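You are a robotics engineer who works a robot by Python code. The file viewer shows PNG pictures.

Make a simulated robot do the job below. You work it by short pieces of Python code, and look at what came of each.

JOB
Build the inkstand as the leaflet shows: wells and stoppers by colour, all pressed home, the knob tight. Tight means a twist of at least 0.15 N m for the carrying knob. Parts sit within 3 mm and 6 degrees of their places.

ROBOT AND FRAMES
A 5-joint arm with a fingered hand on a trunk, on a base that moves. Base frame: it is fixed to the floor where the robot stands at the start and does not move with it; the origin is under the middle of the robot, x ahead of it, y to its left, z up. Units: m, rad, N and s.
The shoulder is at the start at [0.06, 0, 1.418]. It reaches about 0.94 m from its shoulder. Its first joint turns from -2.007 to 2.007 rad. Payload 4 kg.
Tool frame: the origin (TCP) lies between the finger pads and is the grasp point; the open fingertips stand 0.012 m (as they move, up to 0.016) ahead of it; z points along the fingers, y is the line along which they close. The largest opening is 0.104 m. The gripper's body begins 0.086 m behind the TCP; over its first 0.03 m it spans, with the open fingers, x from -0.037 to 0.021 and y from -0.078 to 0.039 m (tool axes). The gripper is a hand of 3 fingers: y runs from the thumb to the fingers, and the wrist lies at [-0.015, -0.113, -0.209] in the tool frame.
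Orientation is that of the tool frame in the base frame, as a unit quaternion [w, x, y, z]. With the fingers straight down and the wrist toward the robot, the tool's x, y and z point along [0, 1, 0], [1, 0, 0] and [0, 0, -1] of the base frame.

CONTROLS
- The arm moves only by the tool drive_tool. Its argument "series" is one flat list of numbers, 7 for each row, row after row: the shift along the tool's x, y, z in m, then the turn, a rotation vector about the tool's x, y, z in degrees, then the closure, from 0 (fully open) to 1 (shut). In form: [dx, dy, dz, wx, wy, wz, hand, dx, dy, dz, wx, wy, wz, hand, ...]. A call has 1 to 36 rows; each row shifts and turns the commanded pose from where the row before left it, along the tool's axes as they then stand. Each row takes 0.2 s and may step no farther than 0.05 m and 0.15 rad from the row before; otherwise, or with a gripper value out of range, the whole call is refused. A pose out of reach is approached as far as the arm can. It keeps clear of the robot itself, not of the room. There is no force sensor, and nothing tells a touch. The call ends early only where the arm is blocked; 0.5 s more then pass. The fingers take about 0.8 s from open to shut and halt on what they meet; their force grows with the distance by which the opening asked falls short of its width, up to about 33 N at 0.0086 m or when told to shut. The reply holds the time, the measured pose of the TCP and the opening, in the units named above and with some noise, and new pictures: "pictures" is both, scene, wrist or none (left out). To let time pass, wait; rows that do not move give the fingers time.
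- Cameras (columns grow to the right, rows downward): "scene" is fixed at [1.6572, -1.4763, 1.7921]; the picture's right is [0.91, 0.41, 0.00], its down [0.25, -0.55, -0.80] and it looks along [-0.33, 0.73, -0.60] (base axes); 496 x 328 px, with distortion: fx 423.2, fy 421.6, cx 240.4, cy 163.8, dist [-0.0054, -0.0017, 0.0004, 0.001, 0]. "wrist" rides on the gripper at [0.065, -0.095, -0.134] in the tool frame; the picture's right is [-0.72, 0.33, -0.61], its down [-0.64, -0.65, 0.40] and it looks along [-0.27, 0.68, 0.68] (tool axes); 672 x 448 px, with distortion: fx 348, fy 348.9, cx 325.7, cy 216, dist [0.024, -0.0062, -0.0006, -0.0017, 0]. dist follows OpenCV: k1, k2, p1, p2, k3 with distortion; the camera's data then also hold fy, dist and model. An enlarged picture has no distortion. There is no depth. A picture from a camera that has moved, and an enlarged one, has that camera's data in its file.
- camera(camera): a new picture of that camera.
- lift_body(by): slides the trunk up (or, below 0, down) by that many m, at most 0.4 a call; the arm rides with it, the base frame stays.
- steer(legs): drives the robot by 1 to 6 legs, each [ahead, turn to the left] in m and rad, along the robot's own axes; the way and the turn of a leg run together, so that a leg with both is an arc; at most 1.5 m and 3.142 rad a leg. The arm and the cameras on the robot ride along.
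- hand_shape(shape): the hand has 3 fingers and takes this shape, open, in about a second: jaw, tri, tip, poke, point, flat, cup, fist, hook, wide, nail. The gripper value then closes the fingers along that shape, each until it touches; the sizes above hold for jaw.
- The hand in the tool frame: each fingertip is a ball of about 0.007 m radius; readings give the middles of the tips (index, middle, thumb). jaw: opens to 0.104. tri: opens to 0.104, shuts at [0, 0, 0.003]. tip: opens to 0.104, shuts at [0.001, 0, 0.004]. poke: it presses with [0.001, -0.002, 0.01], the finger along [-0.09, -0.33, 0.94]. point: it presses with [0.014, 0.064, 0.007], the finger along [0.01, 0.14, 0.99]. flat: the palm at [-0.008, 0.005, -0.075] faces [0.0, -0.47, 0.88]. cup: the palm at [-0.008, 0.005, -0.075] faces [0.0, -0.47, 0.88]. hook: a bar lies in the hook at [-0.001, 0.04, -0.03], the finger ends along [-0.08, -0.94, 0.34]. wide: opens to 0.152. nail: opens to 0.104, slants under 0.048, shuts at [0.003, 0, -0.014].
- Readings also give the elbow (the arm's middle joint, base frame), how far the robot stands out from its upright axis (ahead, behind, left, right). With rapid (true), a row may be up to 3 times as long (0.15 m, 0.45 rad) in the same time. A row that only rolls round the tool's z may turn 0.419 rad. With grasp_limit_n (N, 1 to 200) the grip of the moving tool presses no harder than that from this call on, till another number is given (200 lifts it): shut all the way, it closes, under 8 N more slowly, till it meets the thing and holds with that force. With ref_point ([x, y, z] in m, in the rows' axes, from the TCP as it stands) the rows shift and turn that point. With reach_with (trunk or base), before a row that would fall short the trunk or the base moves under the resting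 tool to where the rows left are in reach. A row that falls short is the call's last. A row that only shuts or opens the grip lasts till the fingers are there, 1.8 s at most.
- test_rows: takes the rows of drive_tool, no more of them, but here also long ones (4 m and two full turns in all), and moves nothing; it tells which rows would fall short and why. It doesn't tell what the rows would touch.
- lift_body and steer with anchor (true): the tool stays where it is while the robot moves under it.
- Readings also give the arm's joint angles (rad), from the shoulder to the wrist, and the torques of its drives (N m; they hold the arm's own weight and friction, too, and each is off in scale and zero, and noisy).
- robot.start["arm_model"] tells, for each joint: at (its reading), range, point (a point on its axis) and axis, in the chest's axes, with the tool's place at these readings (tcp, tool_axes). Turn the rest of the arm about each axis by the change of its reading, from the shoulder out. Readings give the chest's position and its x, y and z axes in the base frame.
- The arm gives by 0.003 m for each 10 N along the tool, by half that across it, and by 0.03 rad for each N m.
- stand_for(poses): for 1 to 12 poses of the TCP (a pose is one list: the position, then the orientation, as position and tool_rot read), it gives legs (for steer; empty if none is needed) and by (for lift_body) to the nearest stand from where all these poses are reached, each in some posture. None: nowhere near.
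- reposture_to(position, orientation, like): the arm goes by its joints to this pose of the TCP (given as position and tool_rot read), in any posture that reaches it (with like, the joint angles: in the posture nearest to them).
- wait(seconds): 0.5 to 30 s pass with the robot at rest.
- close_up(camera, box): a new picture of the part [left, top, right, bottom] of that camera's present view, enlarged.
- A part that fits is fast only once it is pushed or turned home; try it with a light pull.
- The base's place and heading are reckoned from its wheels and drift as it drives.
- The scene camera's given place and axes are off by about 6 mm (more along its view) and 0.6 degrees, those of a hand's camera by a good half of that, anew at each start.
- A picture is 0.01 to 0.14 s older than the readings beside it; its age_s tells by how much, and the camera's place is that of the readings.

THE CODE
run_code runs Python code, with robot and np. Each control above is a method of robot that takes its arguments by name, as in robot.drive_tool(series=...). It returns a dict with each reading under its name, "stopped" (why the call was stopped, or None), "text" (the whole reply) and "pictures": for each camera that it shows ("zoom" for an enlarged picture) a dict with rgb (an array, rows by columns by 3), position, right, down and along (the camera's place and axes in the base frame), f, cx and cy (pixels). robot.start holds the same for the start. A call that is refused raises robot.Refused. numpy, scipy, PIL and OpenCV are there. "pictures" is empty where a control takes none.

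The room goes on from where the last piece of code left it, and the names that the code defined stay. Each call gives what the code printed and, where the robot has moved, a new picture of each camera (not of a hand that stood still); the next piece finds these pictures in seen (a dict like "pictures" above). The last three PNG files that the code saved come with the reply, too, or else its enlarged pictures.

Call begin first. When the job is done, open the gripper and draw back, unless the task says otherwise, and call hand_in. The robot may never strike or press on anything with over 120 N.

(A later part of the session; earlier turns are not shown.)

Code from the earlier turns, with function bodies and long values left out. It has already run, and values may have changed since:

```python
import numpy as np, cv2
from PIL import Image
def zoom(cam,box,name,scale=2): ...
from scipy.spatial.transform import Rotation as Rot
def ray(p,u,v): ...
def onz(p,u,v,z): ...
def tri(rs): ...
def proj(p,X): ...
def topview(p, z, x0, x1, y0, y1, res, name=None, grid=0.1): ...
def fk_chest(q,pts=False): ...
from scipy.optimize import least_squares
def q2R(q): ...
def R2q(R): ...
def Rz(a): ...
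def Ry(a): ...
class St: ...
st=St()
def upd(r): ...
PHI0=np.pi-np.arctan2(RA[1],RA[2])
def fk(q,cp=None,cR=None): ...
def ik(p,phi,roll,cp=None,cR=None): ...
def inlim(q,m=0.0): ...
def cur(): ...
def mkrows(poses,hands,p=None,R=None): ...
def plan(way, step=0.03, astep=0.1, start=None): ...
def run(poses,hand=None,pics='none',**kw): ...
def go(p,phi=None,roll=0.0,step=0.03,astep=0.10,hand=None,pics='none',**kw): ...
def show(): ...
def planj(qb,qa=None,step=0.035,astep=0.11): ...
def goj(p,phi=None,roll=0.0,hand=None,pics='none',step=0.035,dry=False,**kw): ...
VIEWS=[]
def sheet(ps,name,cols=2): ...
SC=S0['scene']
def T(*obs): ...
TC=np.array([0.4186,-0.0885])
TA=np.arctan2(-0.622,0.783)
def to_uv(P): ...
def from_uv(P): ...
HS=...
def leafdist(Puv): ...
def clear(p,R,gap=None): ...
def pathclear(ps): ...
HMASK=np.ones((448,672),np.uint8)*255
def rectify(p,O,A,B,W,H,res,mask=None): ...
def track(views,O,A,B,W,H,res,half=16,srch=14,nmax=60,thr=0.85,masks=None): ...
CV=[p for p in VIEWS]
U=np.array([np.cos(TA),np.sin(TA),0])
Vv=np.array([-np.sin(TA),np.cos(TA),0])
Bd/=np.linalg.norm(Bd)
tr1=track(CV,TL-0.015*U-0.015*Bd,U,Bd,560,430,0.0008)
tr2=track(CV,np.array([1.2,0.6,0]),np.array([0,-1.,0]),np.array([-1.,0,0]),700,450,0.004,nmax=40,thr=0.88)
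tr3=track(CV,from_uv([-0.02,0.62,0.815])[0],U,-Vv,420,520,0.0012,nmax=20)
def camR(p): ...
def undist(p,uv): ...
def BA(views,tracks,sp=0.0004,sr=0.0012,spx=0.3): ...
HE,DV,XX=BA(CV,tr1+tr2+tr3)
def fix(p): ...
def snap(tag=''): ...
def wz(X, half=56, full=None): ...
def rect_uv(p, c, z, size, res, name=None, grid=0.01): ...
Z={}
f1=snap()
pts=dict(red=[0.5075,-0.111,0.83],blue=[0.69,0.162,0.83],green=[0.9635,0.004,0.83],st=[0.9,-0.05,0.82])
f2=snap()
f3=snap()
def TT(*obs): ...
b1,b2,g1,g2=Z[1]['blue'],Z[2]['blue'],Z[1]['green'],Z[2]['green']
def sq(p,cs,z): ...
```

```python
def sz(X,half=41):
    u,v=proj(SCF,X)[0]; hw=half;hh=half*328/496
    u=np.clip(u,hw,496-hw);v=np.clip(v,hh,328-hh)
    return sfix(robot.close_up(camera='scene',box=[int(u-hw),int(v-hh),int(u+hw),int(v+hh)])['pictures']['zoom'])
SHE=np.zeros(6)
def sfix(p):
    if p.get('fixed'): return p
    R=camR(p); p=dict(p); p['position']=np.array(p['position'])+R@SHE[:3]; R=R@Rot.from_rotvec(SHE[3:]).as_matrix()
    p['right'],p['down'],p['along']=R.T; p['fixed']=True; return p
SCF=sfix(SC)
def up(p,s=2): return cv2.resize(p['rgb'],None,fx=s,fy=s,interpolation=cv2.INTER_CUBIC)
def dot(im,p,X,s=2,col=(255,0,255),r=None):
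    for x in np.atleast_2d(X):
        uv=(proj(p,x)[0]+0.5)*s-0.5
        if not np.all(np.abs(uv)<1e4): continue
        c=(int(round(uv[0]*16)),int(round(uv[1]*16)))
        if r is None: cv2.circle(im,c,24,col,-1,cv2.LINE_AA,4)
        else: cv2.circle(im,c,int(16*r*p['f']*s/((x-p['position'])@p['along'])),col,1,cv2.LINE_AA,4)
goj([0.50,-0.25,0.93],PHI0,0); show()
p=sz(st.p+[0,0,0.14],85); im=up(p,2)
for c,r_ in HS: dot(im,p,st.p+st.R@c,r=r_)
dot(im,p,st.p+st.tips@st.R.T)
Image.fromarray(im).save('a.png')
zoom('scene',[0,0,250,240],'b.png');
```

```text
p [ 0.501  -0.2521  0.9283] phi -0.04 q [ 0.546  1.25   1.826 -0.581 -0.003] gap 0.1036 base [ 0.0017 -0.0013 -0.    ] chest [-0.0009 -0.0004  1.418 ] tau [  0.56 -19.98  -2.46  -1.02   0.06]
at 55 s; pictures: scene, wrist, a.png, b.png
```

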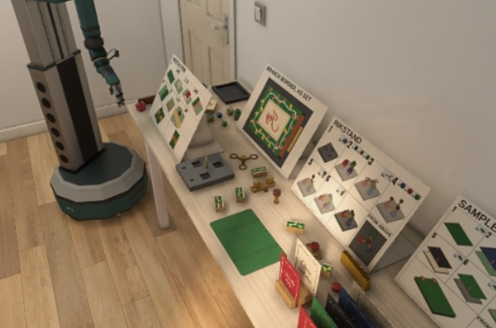

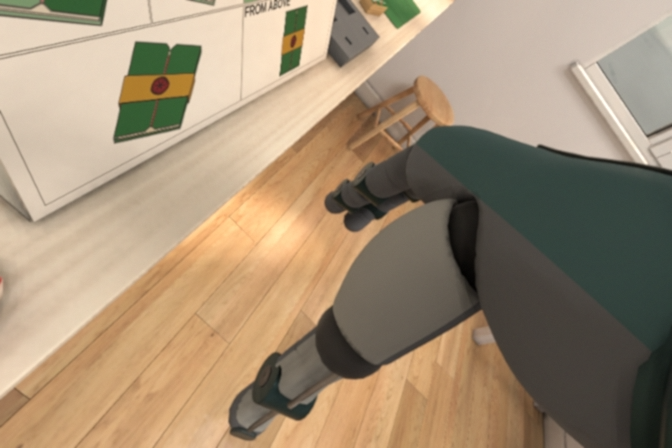

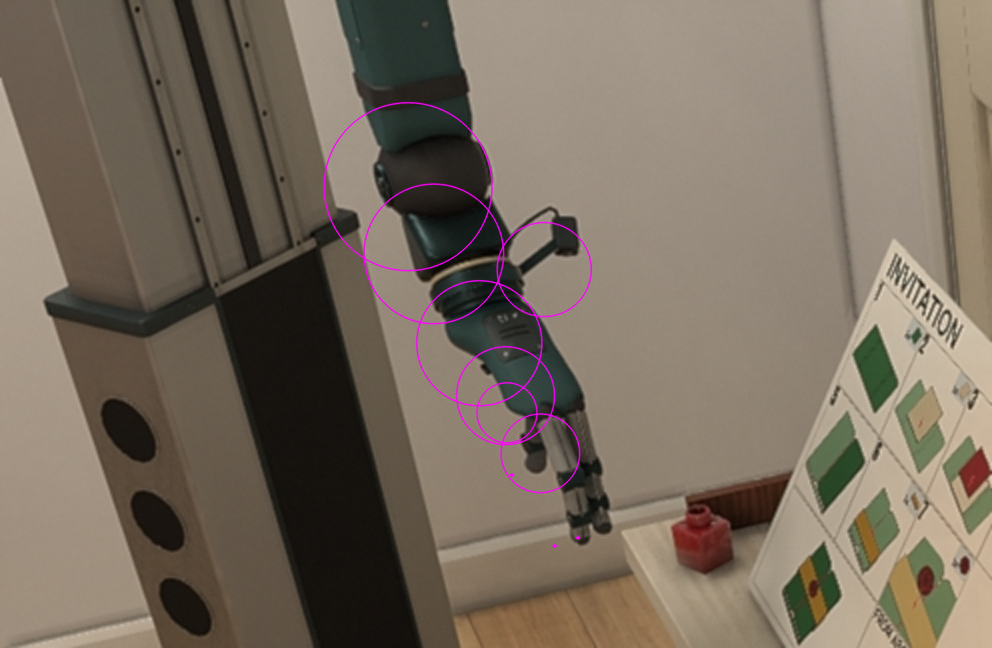

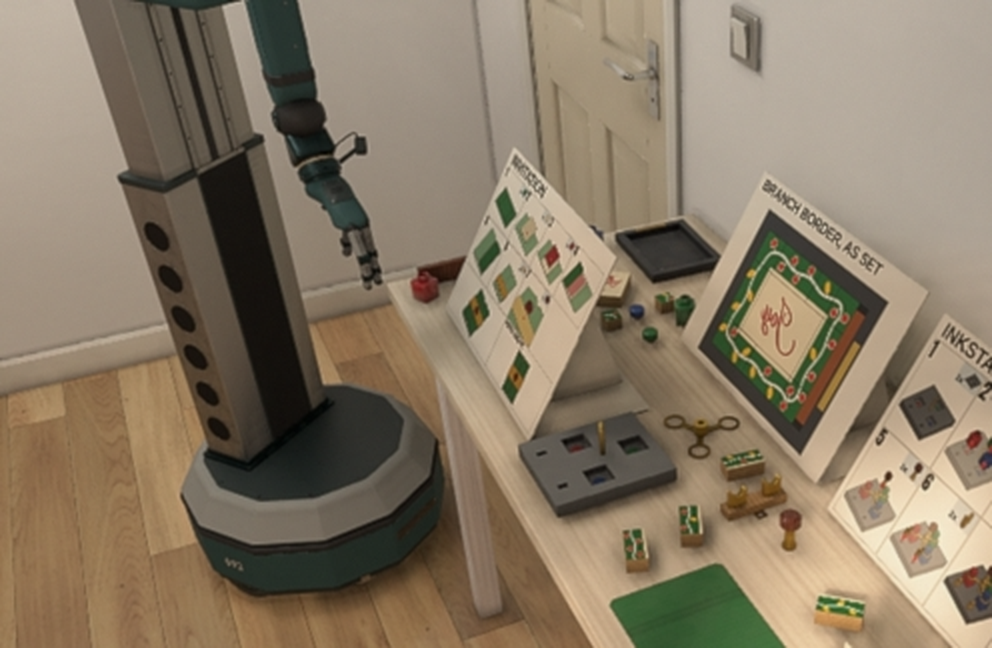

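```python
def Wv(p):
    # picture -> table frame
    if p.get('w'): return p
    p=dict(p); M=Rz(-TA); p['position']=to_uv(p['position'])[0]
    for k in('right','down','along'): p[k]=M@np.array(p[k])
    if 'tcp' in p: p['tcp']=(to_uv(p['tcp'][0])[0],M@p['tcp'][1])
    p['w']=True; return p
def adj(p,dv):
    p=dict(p); R=camR(p)@Rot.from_rotvec(dv[3:]).as_matrix(); p['position']=p['position']+dv[:3]; p['right'],p['down'],p['along']=R.T; return p
LM=[]
def addlm(views,tracks,X,axes,res,maxe=0.35):
    n0=len(LM)
    for (X0,obs),x in zip(tracks,X):
        e=np.array([np.linalg.norm(proj(views[i],x)[0]-uv)*348/views[i]['f'] for i,uv in obs])
        good=[(i,uv) for (i,uv),ee in zip(obs,e) if ee<maxe]
        if len(good)<3 or len(good)<0.7*len(obs): continue
        ds=np.array([(x-views[i]['position'])/np.linalg.norm(x-views[i]['position']) for i,_ in good])
        if (ds@ds.T).min()>np.cos(np.radians(14)): continue
        n=np.cross(*axes); i=max(good,key=lambda o:abs(n@(x-views[o[0]]['position']))/np.linalg.norm(x-views[o[0]]['position'])**2*views[o[0]]['f'])[0]
        LM.append(dict(X=x,A=axes[0],B=axes[1],res=res,tp=patch(views[i],x,axes[0],axes[1],res,16)[0]))
    print('landmarks',n0,'->',len(LM))
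def patch(p,x,A,B,res,h,mask=None):
    im,m=rectify(p,x-h*res*(A+B),A,B,2*h+1,2*h+1,res,mask)
    return cv2.GaussianBlur(cv2.cvtColor(im,cv2.COLOR_RGB2GRAY).astype('f4'),(0,0),1.2),m
def match(p,srch=22,mask=None,thr=0.8):
    out=[]
    for L in LM:
        dv=L['X']-p['position']; D=np.linalg.norm(dv)
        if dv@p['along']<0.3*D or abs(np.cross(L['A'],L['B'])@dv)<0.3*D or D/p['f']>3.5*L['res']: continue
        g,m=patch(p,L['X'],L['A'],L['B'],L['res'],16+srch,mask)
        if m[srch:-srch,srch:-srch].min()==0: continue
        c=cv2.matchTemplate(g,L['tp'],cv2.TM_CCOEFF_NORMED); _,mx,_,(a,b)=cv2.minMaxLoc(c)
        if mx<thr or a in(0,2*srch) or b in(0,2*srch): continue
        w=c[b-1:b+2,a-1:a+2]; gr=np.array([w[1,2]-w[1,0],w[2,1]-w[0,1]])/2; xy=(w[2,2]-w[2,0]-w[0,2]+w[0,0])/4
        Hs=np.array([[w[1,2]-2*w[1,1]+w[1,0],xy],[xy,w[2,1]-2*w[1,1]+w[0,1]]])
        if np.linalg.det(Hs)<=1e-12: continue
        d=np.clip(-np.linalg.solve(Hs,gr),-1,1)
        out.append((L['X'],proj(p,L['X']+(a-srch+d[0])*L['res']*L['A']+(b-srch+d[1])*L['res']*L['B'])[0]))
    return out
CW=[Wv(adj(fix(p),d)) for p,d in zip(CV,DV)]
XW=to_uv(XX); M_=Rz(-TA); ex,ey,ez=np.eye(3); BdW=M_@Bd
addlm(CW,tr1,XW[:len(tr1)],(ex,BdW),0.0008)
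addlm(CW,tr3,XW[len(tr1)+len(tr2):],(ex,-ey),0.0012)
Pl=np.array([L['X'] for L in LM if L['res']==0.0008]); A_=np.c_[np.ones(len(Pl)),Pl[:,0],Pl[:,2]-0.8]
co=least_squares(lambda c:A_@c-Pl[:,1],[0.05,0,.57],loss='cauchy',f_scale=0.0005).x; print('leaflet plane',co,np.percentile(np.abs(A_@co-Pl[:,1]),[50,90]))
P3=np.array([L['X'] for L in LM if L['res']!=0.0008]); print(np.sort(P3[:,2]).round(4))
def localize(views,apply=True,srch=28):
    global TC,TA
    for it in range(3):
        ws=[Wv(p) for p in views]; ms=[match(w,srch if it==0 else 8,HMASK if w['f']<400 else None) for w in ws]
        n=sum(map(len,ms))
        if n<5: print('too few',n); return
        c=np.mean([x for m in ms for x,_ in m],0); c[2]=0
        def f(x):
            r=[]
            for w,m in zip(ws,ms):
                if m: X=np.array([a for a,_ in m]); r.append(((proj(w,(X-c)@Rz(x[2]).T+c+[x[0],x[1],0])-np.array([b for _,b in m]))*348/w['f']).ravel())
            return np.concatenate(r)
        x=np.zeros(3)
        for fs in (4,1,0.5): x=least_squares(f,x,loss='cauchy',f_scale=fs,x_scale=1e-3).x
        e=np.abs(f(x)); newO=from_uv(c-Rz(x[2])@c+[x[0],x[1],0])[0]
        print('loc n',n,'d',(x*1000).round(1),'med',np.median(e).round(2),'inl',(e<1).mean().round(2))
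        if not apply: return
        TC=newO[:2];TA=TA+x[2]
        if np.abs(x).max()<0.001: break
localize([f1],False);localize([f3],False)
```

```text
landmarks 0 -> 137
landmarks 137 -> 171
leaflet plane [ 0.049  -0.0058  0.577 ] [0.0002 0.0005]
[0.8028 0.8032 0.8059 0.809  0.8126 0.813  0.8131 0.8148 0.8154 0.8162 0.8178 0.8187 0.8193 0.8194 0.8194 0.8214 0.8216 0.8216 0.8223 0.8229 0.823
 0.8231 0.8232 0.8236 0.8236 0.8237 0.824  0.8245 0.8249 0.8399 0.8745 0.8841 0.8938 0.8953]
loc n 24 d [ 1.1 -0.1  0.1] med 0.07 inl 0.96
loc n 96 d [-0.2 -0.5 -1. ] med 0.12 inl 0.98
at 55 s; pictures: none, as the robot has not moved
```

```python
def wrap(a): return (a+np.pi)%(2*np.pi)-np.pi
def basew(): return np.r_[to_uv([st.base[0],st.base[1],0])[0,:2],wrap(st.base[2]-TA)]
def tcpw(): return to_uv(st.p)[0],Rz(-TA)@st.R
def stand(c,az,d,head):
    az=np.radians(az);head=np.radians(head)
    sh=np.array(c[:2])-d*np.array([np.cos(az),np.sin(az)])-0.0151*np.array([-np.sin(az),np.cos(az)])
    return np.r_[sh-0.06*np.array([np.cos(head),np.sin(head)]),head]
def legs_to(b,back=None,b0=None):
    b0=basew() if b0 is None else b0; d=b[:2]-b0[:2]; D=np.linalg.norm(d); a=np.arctan2(d[1],d[0])
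    opts=[[[0,wrap(a-b0[2])],[D,0],[0,wrap(b[2]-a)]],[[0,wrap(a+np.pi-b0[2])],[-D,0],[0,wrap(b[2]-a-np.pi)]]]
    L=min(opts,key=lambda L:abs(L[0][1])+abs(L[2][1])) if back is None else opts[int(back)]
    return [[float(x),float(y)] for x,y in L if abs(x)>0.001 or abs(y)>0.003]
def steer(L):
    r=upd(robot.steer(legs=L)); print('base now',basew()[:2],np.degrees(basew()[2]).round(1)); return r
def gow(p,dph=0,roll=0.0,**kw): return go(from_uv(p)[0],PHI0+np.radians(dph),roll,**kw)
def gojw(p,dph=0,roll=0.0,**kw): return goj(from_uv(p)[0],PHI0+np.radians(dph),roll,**kw)
def goq(q,**kw): return run(planj(np.array(q,float)),**kw)
def showw():
    p,R=tcpw(); print('tcp',p,'yaw_y %.2f'%np.degrees(np.arctan2(R[1,1],R[0,1])),'z',R[:,2],'q',st.q,'gap',st.gap,'tau',st.tau,'chest z',st.cp[2])
def azim(c,z=0.85):
    q=ik(from_uv([c[0],c[1],z])[0],PHI0,0); R=Rz(-TA)@fk(q)[1]; return np.degrees(np.arctan2(R[1,1],R[0,1]))
goj([0.46,-0.27,1.2],PHI0,0)
BLUE=np.array([0.056,0.3587]); b=stand(BLUE,42,0.57,85); print(basew(),b,legs_to(b))
steer(legs_to(b)); print(azim(BLUE)); showw()
```

```text
[-0.3807 -0.191   0.6713] [-0.3627 -0.0937  1.4835] [[0.0, 0.7170515319478241], [0.0989818695667033, 0.0], [0.0, 0.09517326593012054]]
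base now [-0.3665 -0.0969] 84.3
42.061928261218426
tcp [-0.052   0.3373  1.2005] yaw_y 48.69 z [ 0.0021  0.004  -1.    ] q [ 0.623  0.435  2.248 -0.192  0.   ] gap 0.1036 tau [  0.13 -14.11  -6.86  -0.99   0.09] chest z 1.4171
at 62 s; pictures: scene, wrist
```

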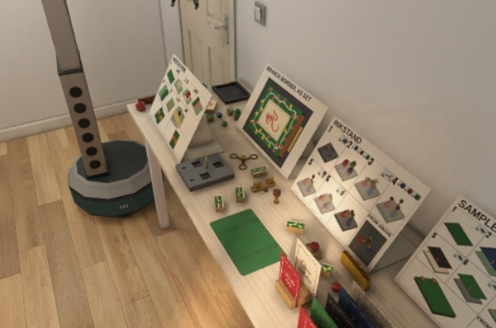

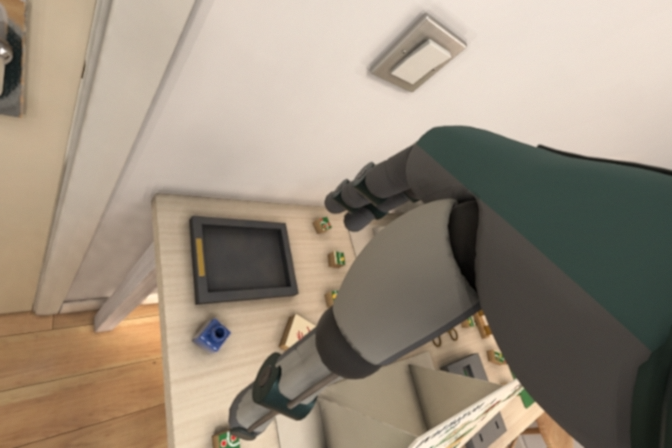

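```python
def look(p,dph=0,roll=0,joint=True):
    (gojw if joint else gow)(p,dph,roll); upd(robot.wait(seconds=0.5)); return snap()
def wzw(X,half=56,full=None): return wz(from_uv(X)[0],half,full)
def szw(X,half=41): return sz(from_uv(X)[0],half)
v1=look([0.06,0.15,1.17],15); v2=look([0.05,0.22,1.08],10)
localize([v1,v2]); print(azim(BLUE))
gow([0.056,0.3587,0.92],hand=0.35); upd(robot.wait(seconds=0.5)); showw(); print(st.tips)
zb=wzw([0.056,0.3587,0.825],66); Image.fromarray(up(zb,2)).save('a.png')
```

```text
loc n 61 d [-0.2 -0.3  0.5] med 0.22 inl 0.99
42.06786151002936
tcp [0.0555 0.3584 0.9223] yaw_y 42.00 z [-0.002   0.0002 -1.    ] q [ 0.738  1.319  1.585 -0.408  0.002] gap 0.0667 tau [  0.2  -21.8   -4.24  -0.98  -0.02] chest z 1.4186
[[ 0.0067  0.0405  0.0041]
 [-0.0111  0.0409  0.0042]
 [-0.0002 -0.0419  0.003 ]]
at 68 s; pictures: scene, wrist, a.png
```

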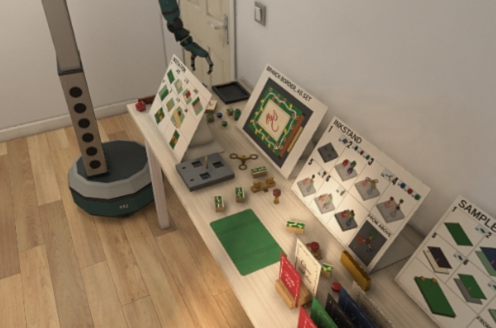

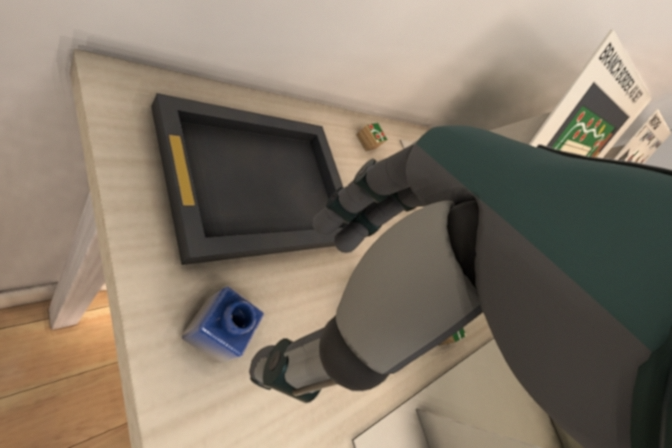

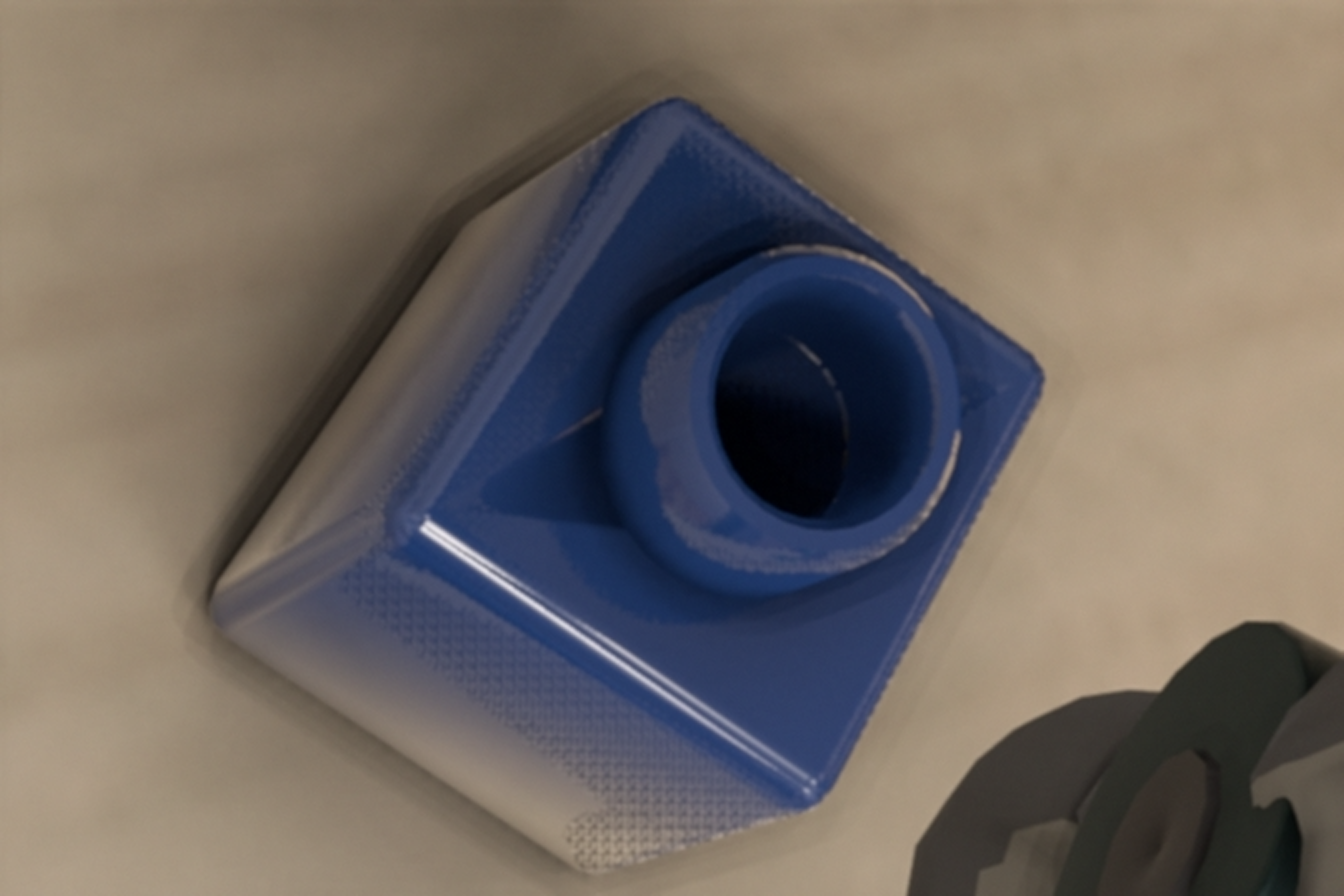

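```python
from scipy.spatial import ConvexHull
def circ(r,z,n=48,c=(0,0)):
    a=np.linspace(0,2*np.pi,n+1); return np.c_[c[0]+r*np.cos(a),c[1]+r*np.sin(a),np.full(n+1,z)]
_k=np.arange(120)+.5; _ph=np.arccos(1-2*_k/120); _th=np.pi*(1+5**.5)*_k; SPH=np.c_[np.cos(_th)*np.sin(_ph),np.sin(_th)*np.sin(_ph),np.cos(_ph)]
def rbox(a,b,z0,z1,r):
    return np.vstack([SPH*r+[sx*(a-r),sy*(b-r),z] for sx in(-1,1) for sy in(-1,1) for z in(z0+r,z1-r)])
def pj(p,X):
    C=(np.atleast_2d(X)-p['position'])@np.array([p['right'],p['down'],p['along']]).T
    if 'dist' in p: return proj(p,X)
    return C[:,:2]/C[:,2:]*p['f']+[p['cx'],p['cy']]
def curve2(p,cv,R,t):
    kind,P=cv; uv=pj(p,P@R.T+t)
    if kind=='h': h=ConvexHull(uv).vertices; uv=uv[np.r_[h,h[0]]]
    return uv
def sdist(poly,q):
    q=np.atleast_2d(q).astype(float); a=poly[:-1];d=poly[1:]-a; L2=(d*d).sum(1)+1e-12
    w=q[:,None]-a[None]; t=np.clip((w*d).sum(2)/L2,0,1); e=w-t[...,None]*d; D=np.linalg.norm(e,axis=2); k=D.argmin(1); i=np.arange(len(q))
    return D[i,k]*np.sign(d[k,0]*w[i,k,1]-d[k,1]*w[i,k,0]+1e-12)
def pose(x): return Rot.from_rotvec([x['rx'],x['ry'],0]).as_matrix()@Rz(x['yaw']),np.array([x['x'],x['y'],x['z']])
def fit(model,x,free,obs,prior={},verbose=True):
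    # obs: list of (view,curve,pixels)
    x=dict(x); x0=dict(x)
    def f(v):
        x.update(zip(free,v)); M=model(x);R,t=pose(x); r=[]
        for p,c,px in obs:
            sc=np.linalg.norm(t-p['position'])/p['f']*1000/p.get('sig',0.15)
            if M[c][0]=='p': r.append((pj(p,M[c][1]@R.T+t)-np.atleast_2d(px)).ravel()*sc)
            else: r.append(sdist(curve2(p,M[c],R,t),px)*sc)
        r.append([(x[k]-x0[k])/s for k,s in prior.items()])
        return np.concatenate(r)
    v=np.array([x[k] for k in free],float); xs=[0.02 if k in('yaw','rx','ry') else 0.001 for k in free]
    s=least_squares(f,v,x_scale=xs,loss='soft_l1',f_scale=3); s=least_squares(f,s.x,x_scale=xs,loss='cauchy',f_scale=1.5); r=f(s.x)
    try: sd=np.sqrt(np.diag(np.linalg.inv(s.jac.T@s.jac)))
    except: sd=np.zeros(len(free))
    if verbose: print(' '.join('%s=%.2f(%.2f)'%((k,np.degrees(x[k]),np.degrees(e)) if k in('yaw','rx','ry') else (k,x[k]*1000,e*1000)) for k,e in zip(free,sd)),'| n',len(r),'med',np.median(np.abs(r)).round(2))
    return x
def over(p,items,s=2,pts=None,im=None):
    im=up(p,s) if im is None else im; cols=[(255,255,0),(0,255,255),(255,0,255),(0,255,0)]
    for j,(model,x) in enumerate(items):
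        R,t=pose(x)
        for c,cv in model(x).items():
            uv=(curve2(p,cv,R,t)+.5)*s-.5
            if np.abs(uv).max()>1e5: continue
            if cv[0]=='p':
                for a in uv: cv2.circle(im,tuple(np.round(a*16).astype(int).tolist()),24,cols[j%4],-1,cv2.LINE_AA,4)
            else: cv2.polylines(im,[np.round(uv*16).astype(np.int32)],False,cols[j%4],1,cv2.LINE_AA,4)
    if pts is not None:
        for a in pts: cv2.circle(im,tuple(np.round(((np.array(a)+.5)*s-.5)*16).astype(int).tolist()),28,(255,80,0),-1,cv2.LINE_AA,4)
    return im
def save(ims,name='a.png',cols=2):
    ims=list(ims) if isinstance(ims,(list,tuple)) else [ims]
    H=max(i.shape[0] for i in ims);W=max(i.shape[1] for i in ims); cols=min(cols,len(ims))
    ims=[np.pad(i,((0,H-i.shape[0]),(0,W-i.shape[1]),(0,0))) for i in ims]
    while len(ims)%cols: ims.append(np.zeros_like(ims[0]))
    Image.fromarray(np.vstack([np.hstack(ims[i:i+cols]) for i in range(0,len(ims),cols)])).save(name)
def edges(p,model,x,curves,n=6,keep=None,dens=8,ming=2.5):
    M=model(x);R,t=pose(x); out=[]; img=cv2.GaussianBlur(p['rgb'].astype('f4'),(0,0),0.8); H,W=img.shape[:2]
    for c in curves:
        uv=curve2(p,M[c],R,t); L=np.r_[0,np.cumsum(np.linalg.norm(np.diff(uv,axis=0),axis=1))]; ss=np.arange(dens/2,L[-1],dens)
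        F=lambda s_:np.c_[np.interp(s_,L,uv[:,0]),np.interp(s_,L,uv[:,1])]
        P=F(ss);Tn=F(ss+1)-F(ss-1);Tn/=np.linalg.norm(Tn,axis=1)[:,None]+1e-9;N=Tn[:,::-1]*[1,-1]; px=[]
        for a,tn,nn in zip(P,Tn,N):
            if not(n+3<a[0]<W-n-3 and n+3<a[1]<H-n-3) or (keep is not None and not keep(c,a)): continue
            k=np.arange(-n-1,n+1.01,.5); G=a+k[None,:,None]*nn+np.arange(-2,3)[:,None,None]*tn
            pr=cv2.remap(img,G[...,0].astype('f4'),G[...,1].astype('f4'),cv2.INTER_LINEAR).mean(0); g=np.linalg.norm(pr[2:]-pr[:-2],axis=1); i=g.argmax()
            if 0<i<len(g)-1 and g[i]>ming: px.append(a+nn*(k[i+1]+0.25*(g[i-1]-g[i+1])/(g[i-1]-2*g[i]+g[i+1]-1e-9)))
        if px: out.append((p,c,np.array(px)))
    return out
def autofit(model,x,free,views,curves,ns=(12,6,3),prior={},keep=None):
    x0=dict(x)
    for j,n in enumerate(ns):
        obs=[o for p in views for o in edges(p,model,x,curves,max(2,int(round(n*p.get('ns',1)))),(lambda c,a,p=p:keep(p,c,a)) if keep else None)]
        x=fit(model,{**x,**{k:x0[k] for k in prior}},free,obs,prior,j==len(ns)-1)
    return x,obs
def well(x): return dict(body=('h',rbox(x['a'],x['a'],0,x['h'],x['r'])),bore=('c',circ(x['ri'],x['H'])),neck=('h',np.vstack([circ(x['ro'],x['h']),circ(x['ro'],x['H']-0.0007),circ(x['ro']-0.0007,x['H'])])))
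WELL=dict(a=0.017,h=0.034,r=0.002,ri=0.0062,ro=0.009,H=0.046,rx=0,ry=0)
# views b1,b2 were taken at the start stand
_TC,_TA=TC,TA; TC=np.array([0.4186,-0.0885]); TA=np.arctan2(-0.622,0.783)
ZW={(i,k):Wv(p) for i in Z for k,p in Z[i].items()}; TC,TA=_TC,_TA
zbw=Wv(zb)
vs=[zbw,ZW[1,'blue'],ZW[2,'blue']]
xb=dict(WELL,x=0.056,y=0.3587,z=0.796,yaw=np.radians(42))
xb,obs=autofit(well,xb,['x','y','z','yaw','a','h','ri','ro','H'],vs,['body','bore','neck'],ns=(14,8,5,3))
save([over(p,[(well,xb)],1) for p in vs])
```

```text
x=55.72(0.02) y=358.03(0.02) z=797.67(0.15) yaw=41.77(0.11) a=16.51(0.02) h=38.35(0.18) ri=7.29(0.03) ro=9.50(0.03) H=49.53(0.15) | n 453 med 1.55
at 68 s; pictures: a.png
```

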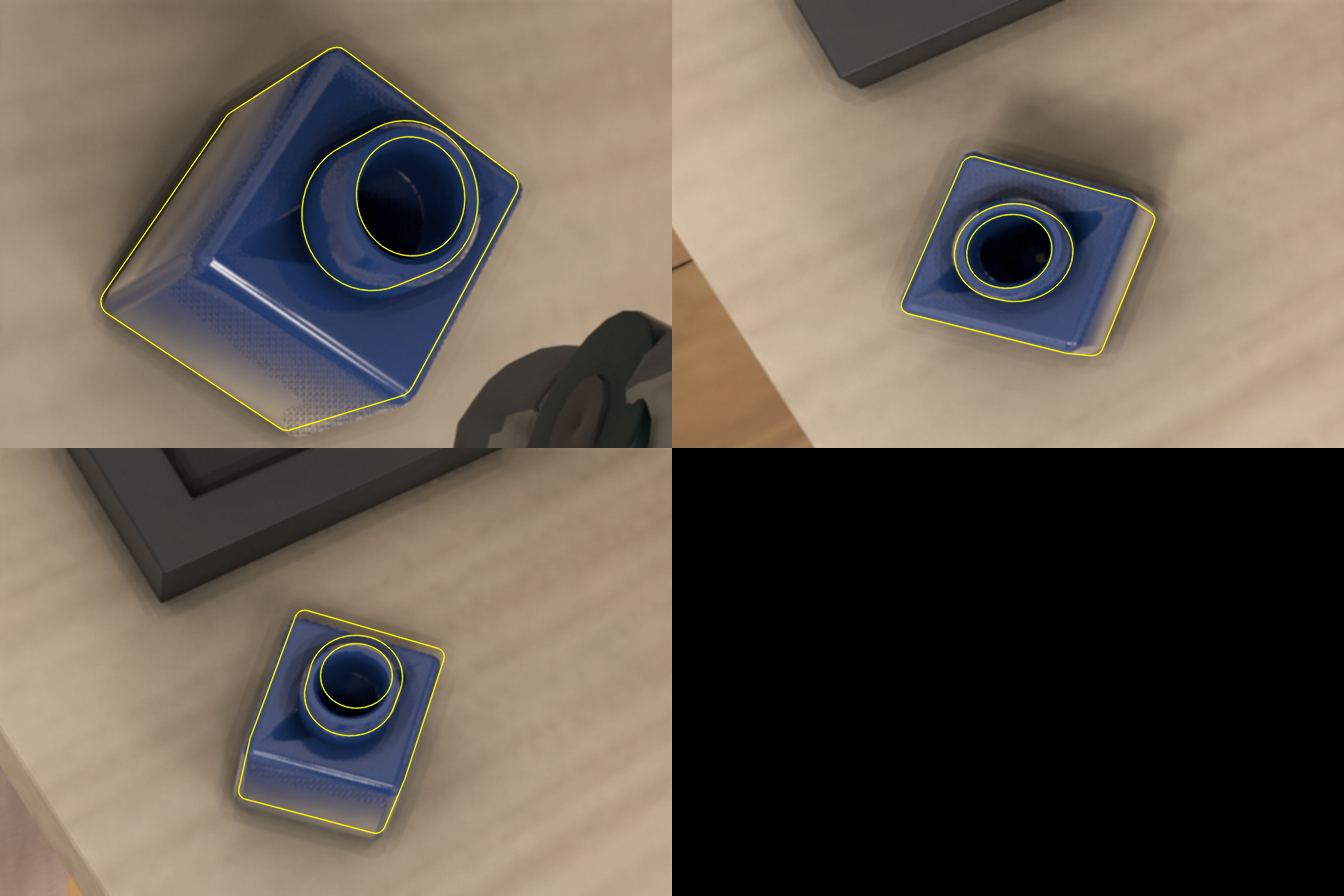

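```python
def dirv(az): az=np.radians(az); return np.array([np.cos(az),np.sin(az),0])
def lookz(p,X,dph=0,roll=0,half=66,**kw):
    gow(p,dph,roll,**kw); upd(robot.wait(seconds=0.5)); return Wv(wzw(X,half))
B3=np.array([0.056,0.358,0.0])
vs=[zbw]
vs.append(lookz(B3-0.10*dirv(42)-0.04*dirv(132)+[0,0,0.87],B3+[0,0,0.825],half=70))
vs.append(lookz(B3-0.17*dirv(42)-0.0*dirv(132)+[0,0,0.85],B3+[0,0,0.825],half=60))
gow(B3-0.1*dirv(42)+[0,0,0.9])
vs.append(lookz(B3+0.04*dirv(42)-0.065*dirv(132)+[0,0,0.9],B3+[0,0,0.825],dph=8,half=75))
xb,obs=autofit(well,xb,['x','y','z','yaw','a','h','ri','ro','H'],vs,['body','bore','neck'],ns=(14,8,5,3))
save([over(p,[(well,xb)],1) for p in vs])
```

```text
x=54.74(0.02) y=357.06(0.01) z=803.08(0.06) yaw=42.31(0.08) a=16.89(0.02) h=34.66(0.07) ri=7.50(0.02) ro=9.68(0.02) H=46.23(0.06) | n 696 med 1.24
at 75 s; pictures: scene, wrist, a.png
```

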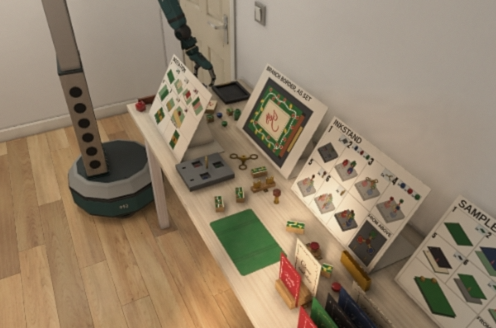

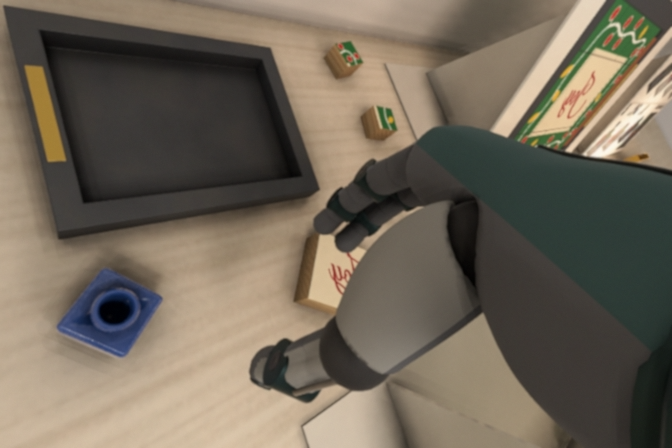

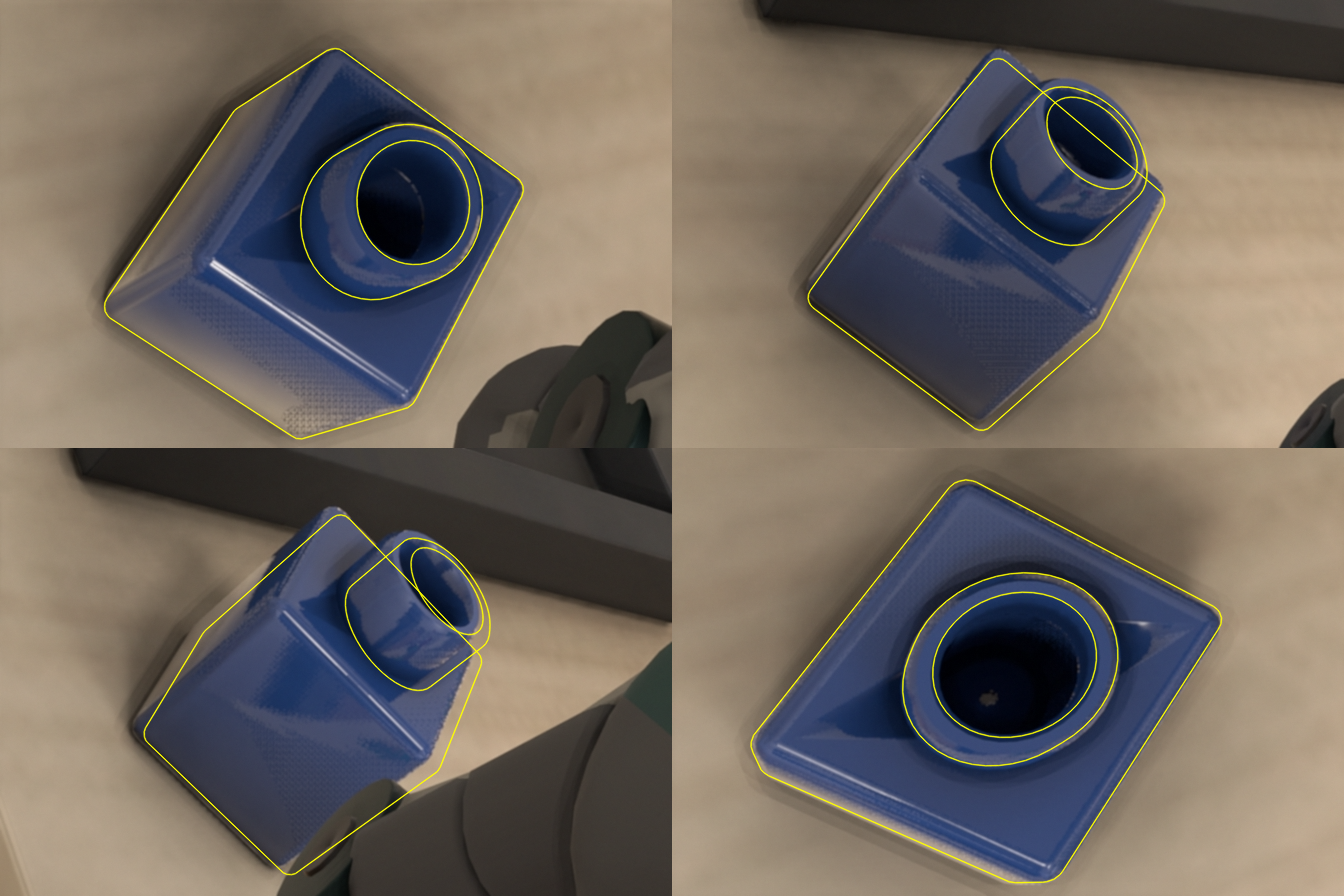

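```python
A=[];imgs=[]
for i in range(10):
    upd(robot.wait(seconds=0.5)); p=robot.camera(camera='wrist')['pictures']['wrist']; imgs.append(p)
    A.append(np.r_[st.p,p['position'],Rot.from_matrix(camR(imgs[0]).T@camR(p)).as_rotvec(),fk(st.q)[0]-st.p,st.cp])
A=np.array(A); print(((A-A.mean(0))*1000).round(1)); print((A.std(0)*1000).round(2)); print(A.mean(0))
g=[cv2.cvtColor(p['rgb'],cv2.COLOR_RGB2GRAY).astype('f4')[:240,:300] for p in imgs]
print([np.round(cv2.phaseCorrelate(g[0].copy(),x.copy())[0],2) for x in g])
```

```text
[[ 0.1 -0.   0.  -0.  -0.   0.  -0.  -0.   0.   0.  -0.1  0.   0.1 -0.1  0. ]
 [-0.  -0.   0.  -0.  -0.  -0.1 -0.  -0.   0.  -0.   0.   0.  -0.   0.   0. ]
 [-0.  -0.   0.  -0.  -0.   0.  -0.  -0.   0.  -0.   0.   0.  -0.   0.   0. ]
 [-0.  -0.   0.  -0.  -0.   0.  -0.  -0.   0.  -0.   0.   0.  -0.   0.   0. ]
 [-0.  -0.   0.  -0.  -0.   0.  -0.  -0.  -0.  -0.   0.   0.  -0.   0.   0. ]
 [-0.  -0.   0.  -0.  -0.   0.  -0.  -0.   0.  -0.   0.   0.  -0.   0.   0. ]
 [-0.  -0.   0.  -0.  -0.   0.   0.   0.1 -0.  -0.   0.   0.  -0.   0.   0. ]
 [-0.  -0.   0.  -0.  -0.   0.  -0.  -0.   0.  -0.   0.   0.  -0.   0.   0. ]
 [-0.  -0.   0.  -0.  -0.   0.   0.   0.1 -0.  -0.   0.   0.  -0.   0.   0. ]
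 [-0.  -0.   0.  -0.  -0.   0.  -0.  -0.   0.  -0.   0.   0.  -0.   0.   0. ]]
[0.03 0.   0.   0.   0.   0.03 0.03 0.03 0.01 0.   0.03 0.   0.03 0.03 0.  ]
[ 0.7282  0.0965  0.8994  0.6561  0.1623  1.0466  0.      0.     -0.      0.0005 -0.0005  0.0007  0.074   0.0631  1.4186]
[array([0., 0.]), array([0.01, 0.01]), array([0.01, 0.01]), array([0.02, 0.03]), array([ 0.03, -0.03]), array([ 0.02, -0.01]), array([-0.  , -0.01]), array([ 0.  , -0.03]), array([0.  , 0.01]), array([0.01, 0.01])]
at 80 s; pictures: scene, wrist
```

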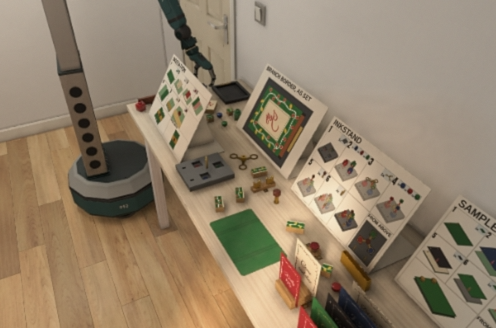

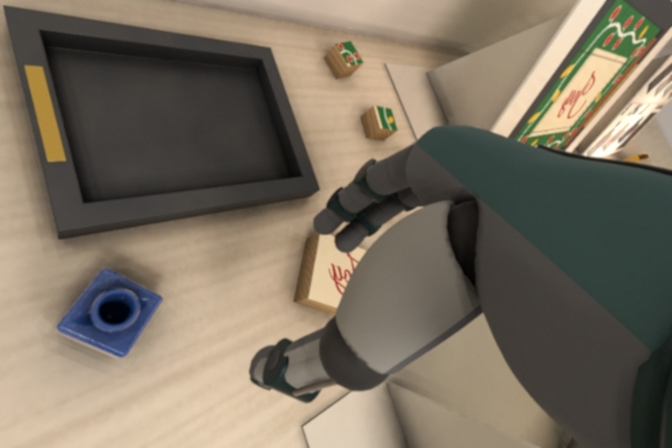

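```python
def fit(model,x,free,obs,prior={},verbose=True,vsig=None):
    # obs: list of (view,curve,pixels); vsig: per-view position noise (view['off'] is set)
    x=dict(x); x0=dict(x); vl=[]
    if vsig:
        for p,_,_ in obs:
            if not any(p is a for a in vl): vl.append(p)
    nf=len(free)
    def f(v):
        x.update(zip(free,v[:nf])); M=model(x);R,t=pose(x); r=[]
        for i,p in enumerate(vl): p['off']=v[nf+3*i:nf+3*i+3].copy()
        for p,c,px in obs:
            sc=np.linalg.norm(t-p['position'])/p['f']*1000/p.get('sig',0.15)
            if M[c][0]=='p': r.append((pj(p,M[c][1]@R.T+t)-np.atleast_2d(px)).ravel()*sc)
            else: r.append(sdist(curve2(p,M[c],R,t),px)*sc)
        r=np.concatenate(r); r=r/(1+(r/1.5)**2)**0.3*WT
        return np.r_[r,[(x[k]-x0[k])/s for k,s in prior.items()],v[nf:]/(vsig or 1)]
    WT=0.5
    v=np.r_[[x[k] for k in free],np.ravel([p.get('off',np.zeros(3)) for p in vl])].astype(float); xs=[0.02 if k in('yaw','rx','ry') else 0.001 for k in free]+[0.001]*(3*len(vl))
    s=least_squares(f,v,x_scale=xs,max_nfev=40); r=f(s.x)
    try: sd=np.sqrt(np.diag(np.linalg.inv(s.jac.T@s.jac)))
    except: sd=np.zeros(len(free))
    if verbose:
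        print(' '.join('%s=%.2f(%.2f)'%((k,np.degrees(x[k]),np.degrees(e)) if k in('yaw','rx','ry') else (k,x[k]*1000,e*1000)) for k,e in zip(free,sd)),'| n',len(r),'med mm',(np.median(np.abs(r))/WT*0.15).round(2))
        if vl: print('  offs',[(p['off']*1000).round(1).tolist() for p in vl])
    return x
def pj(p,X):
    X=np.atleast_2d(X)-p.get('off',0)
    if 'dist' in p: return proj(p,X)
    C=(X-p['position'])@np.array([p['right'],p['down'],p['along']]).T
    return C[:,:2]/C[:,2:]*p['f']+[p['cx'],p['cy']]
def autofit(model,x,free,views,curves,ns=(12,6,3),prior={},keep=None,vsig=None,extra=[]):
    x0=dict(x)
    for j,n in enumerate(ns):
        obs=[o for p in views for o in edges(p,model,x,curves,max(2,int(round(n*p.get('ns',1)))),(lambda c,a,p=p:keep(p,c,a)) if keep else None)]+extra
        x=fit(model,{**x,**{k:x0[k] for k in prior}},free,obs,prior,j==len(ns)-1,vsig)
    return x,obs
xb,obs=autofit(well,xb,['x','y','z','yaw','a','h','ri','ro','H'],vs,['body','bore','neck'],ns=(20,12,8,5,3),vsig=0.0007)
save([over(p,[(well,xb)],1) for p in vs])
```

```text
x=54.22(0.58) y=357.72(0.42) z=802.52(0.87) yaw=41.94(0.09) a=16.71(0.06) h=36.14(0.16) ri=7.65(0.04) ro=9.81(0.04) H=47.17(0.18) | n 923 med mm 0.08
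  offs [[-0.6, 0.4, 0.8], [-0.9, -1.1, 0.4], [1.7, -0.4, 0.2], [-0.3, 1.1, -1.3]]
at 80 s; pictures: a.png
```

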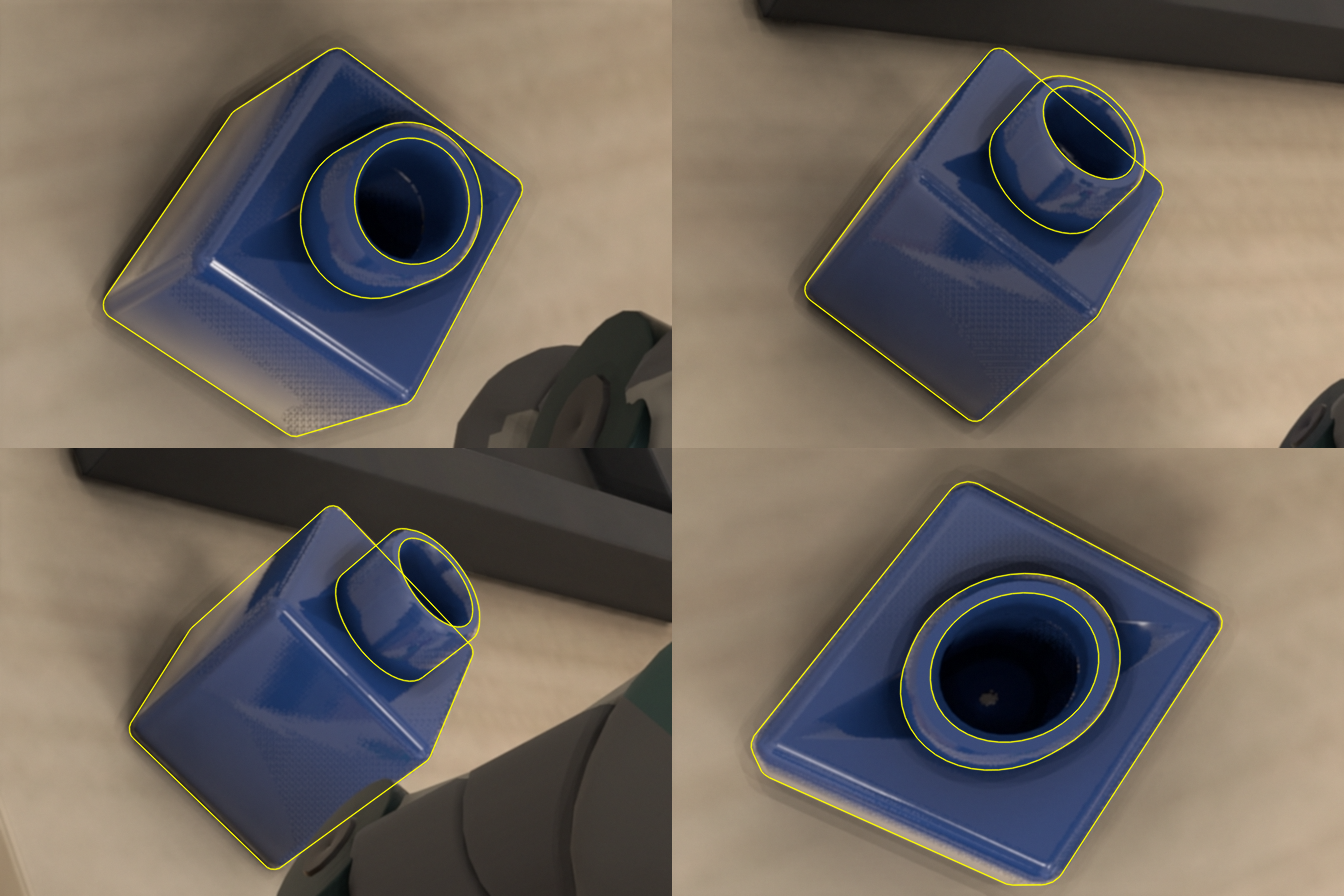

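```python
WELL.update(a=0.017,h=0.0368,ri=0.0078,ro=0.010,H=0.048)
tg=np.array([0.0553,0.358,0])+0.0015*dirv(132)
gow(tg+[0,0,0.89]); gow(tg+[0,0,0.831],step=0.015); upd(robot.wait(seconds=0.5)); showw()
zb=Wv(wzw([0.055,0.358,0.825],110))
xb=dict(xb,**WELL); xb['z']=0.799
p,R=tcpw()
im=over(zb,[(well,xb)],2); dot(im,zb,p+st.tips@R.T,r=0.007); save(im)
```

```text
tcp [0.0528 0.3604 0.8324] yaw_y 42.08 z [ 0.0046  0.0076 -1.    ] q [ 0.735  1.583  1.33  -0.422  0.003] gap 0.0666 tau [  0.48 -21.39  -4.21  -1.03   0.1 ] chest z 1.4186
at 82 s; pictures: scene, wrist, a.png
```

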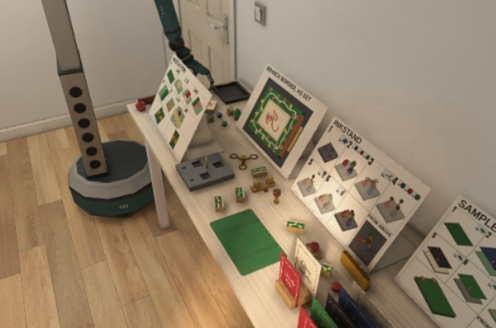

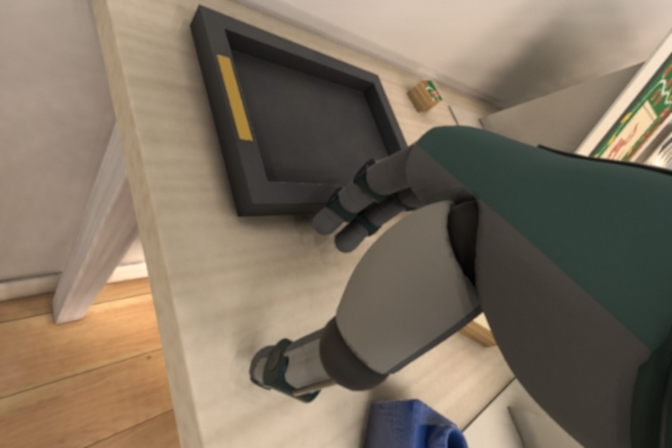

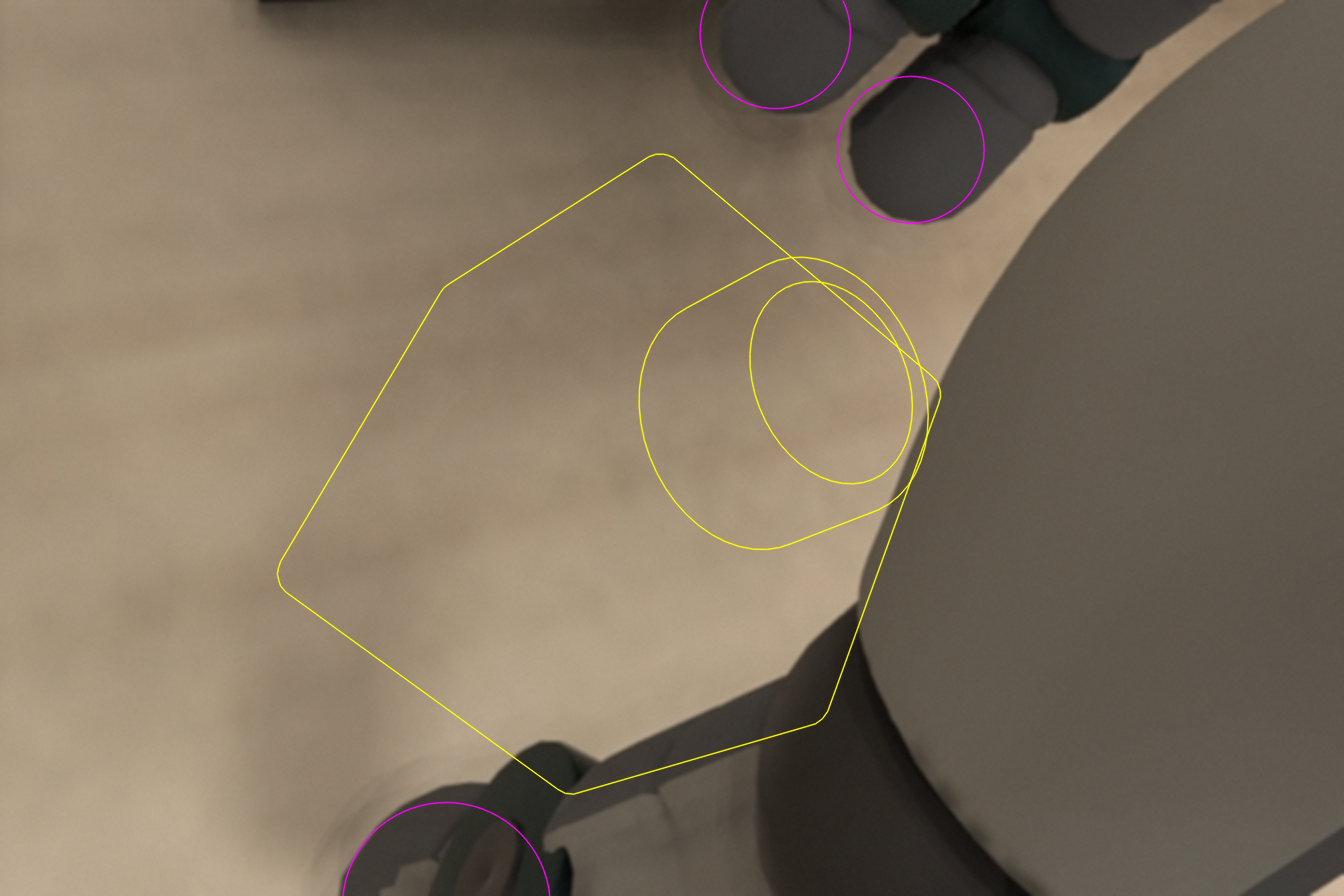

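```python
print(st.r['text'])
a=zoom('wrist',[290,300,512,448],'a.png',1.5)
zoom('scene',[170,55,253,125],'b.png');
aw=Wv(fix(a))
for z in (0.817,0.836): print(z,onz(Wv(snap()),400,420,z))
```

```text
clock: 82.5
position: [0.6837, 0.1607, 0.8324]
tool_rot: [0.002, 0.684, 0.729, 0.004]
finger_gap: 0.0666
shape: jaw
fingertips: [[0.0067, 0.0405, 0.0041], [-0.0111, 0.0409, 0.0042], [-0.0002, -0.0419, 0.003]]
joint angles: [0.735, 1.583, 0.0, 1.33, 0.0, -0.422, 0.003]
joint torques: [0.48, -21.39, -0.34, -4.21, 0.1, -1.03, 0.1]
elbow: [0.4528, 0.1276, 1.3763]
trunk travel left (down, up): [-0.931, 0.059]
robot x, y, heading: [0.0713, 0.0636, 0.8]
stands out: [0.548, 0.286, 0.326, 0.433]
chest position: [0.074, 0.0631, 1.4186]
chest axes: [[0.6956, 0.7184, 0.0], [-0.7184, 0.6956, 0.0], [0.0, 0.0, 1.0]]
0.817 [0.0971 0.2794 0.817 ]
0.836 [0.0775 0.2875 0.836 ]
at 82 s; pictures: a.png, b.png
```

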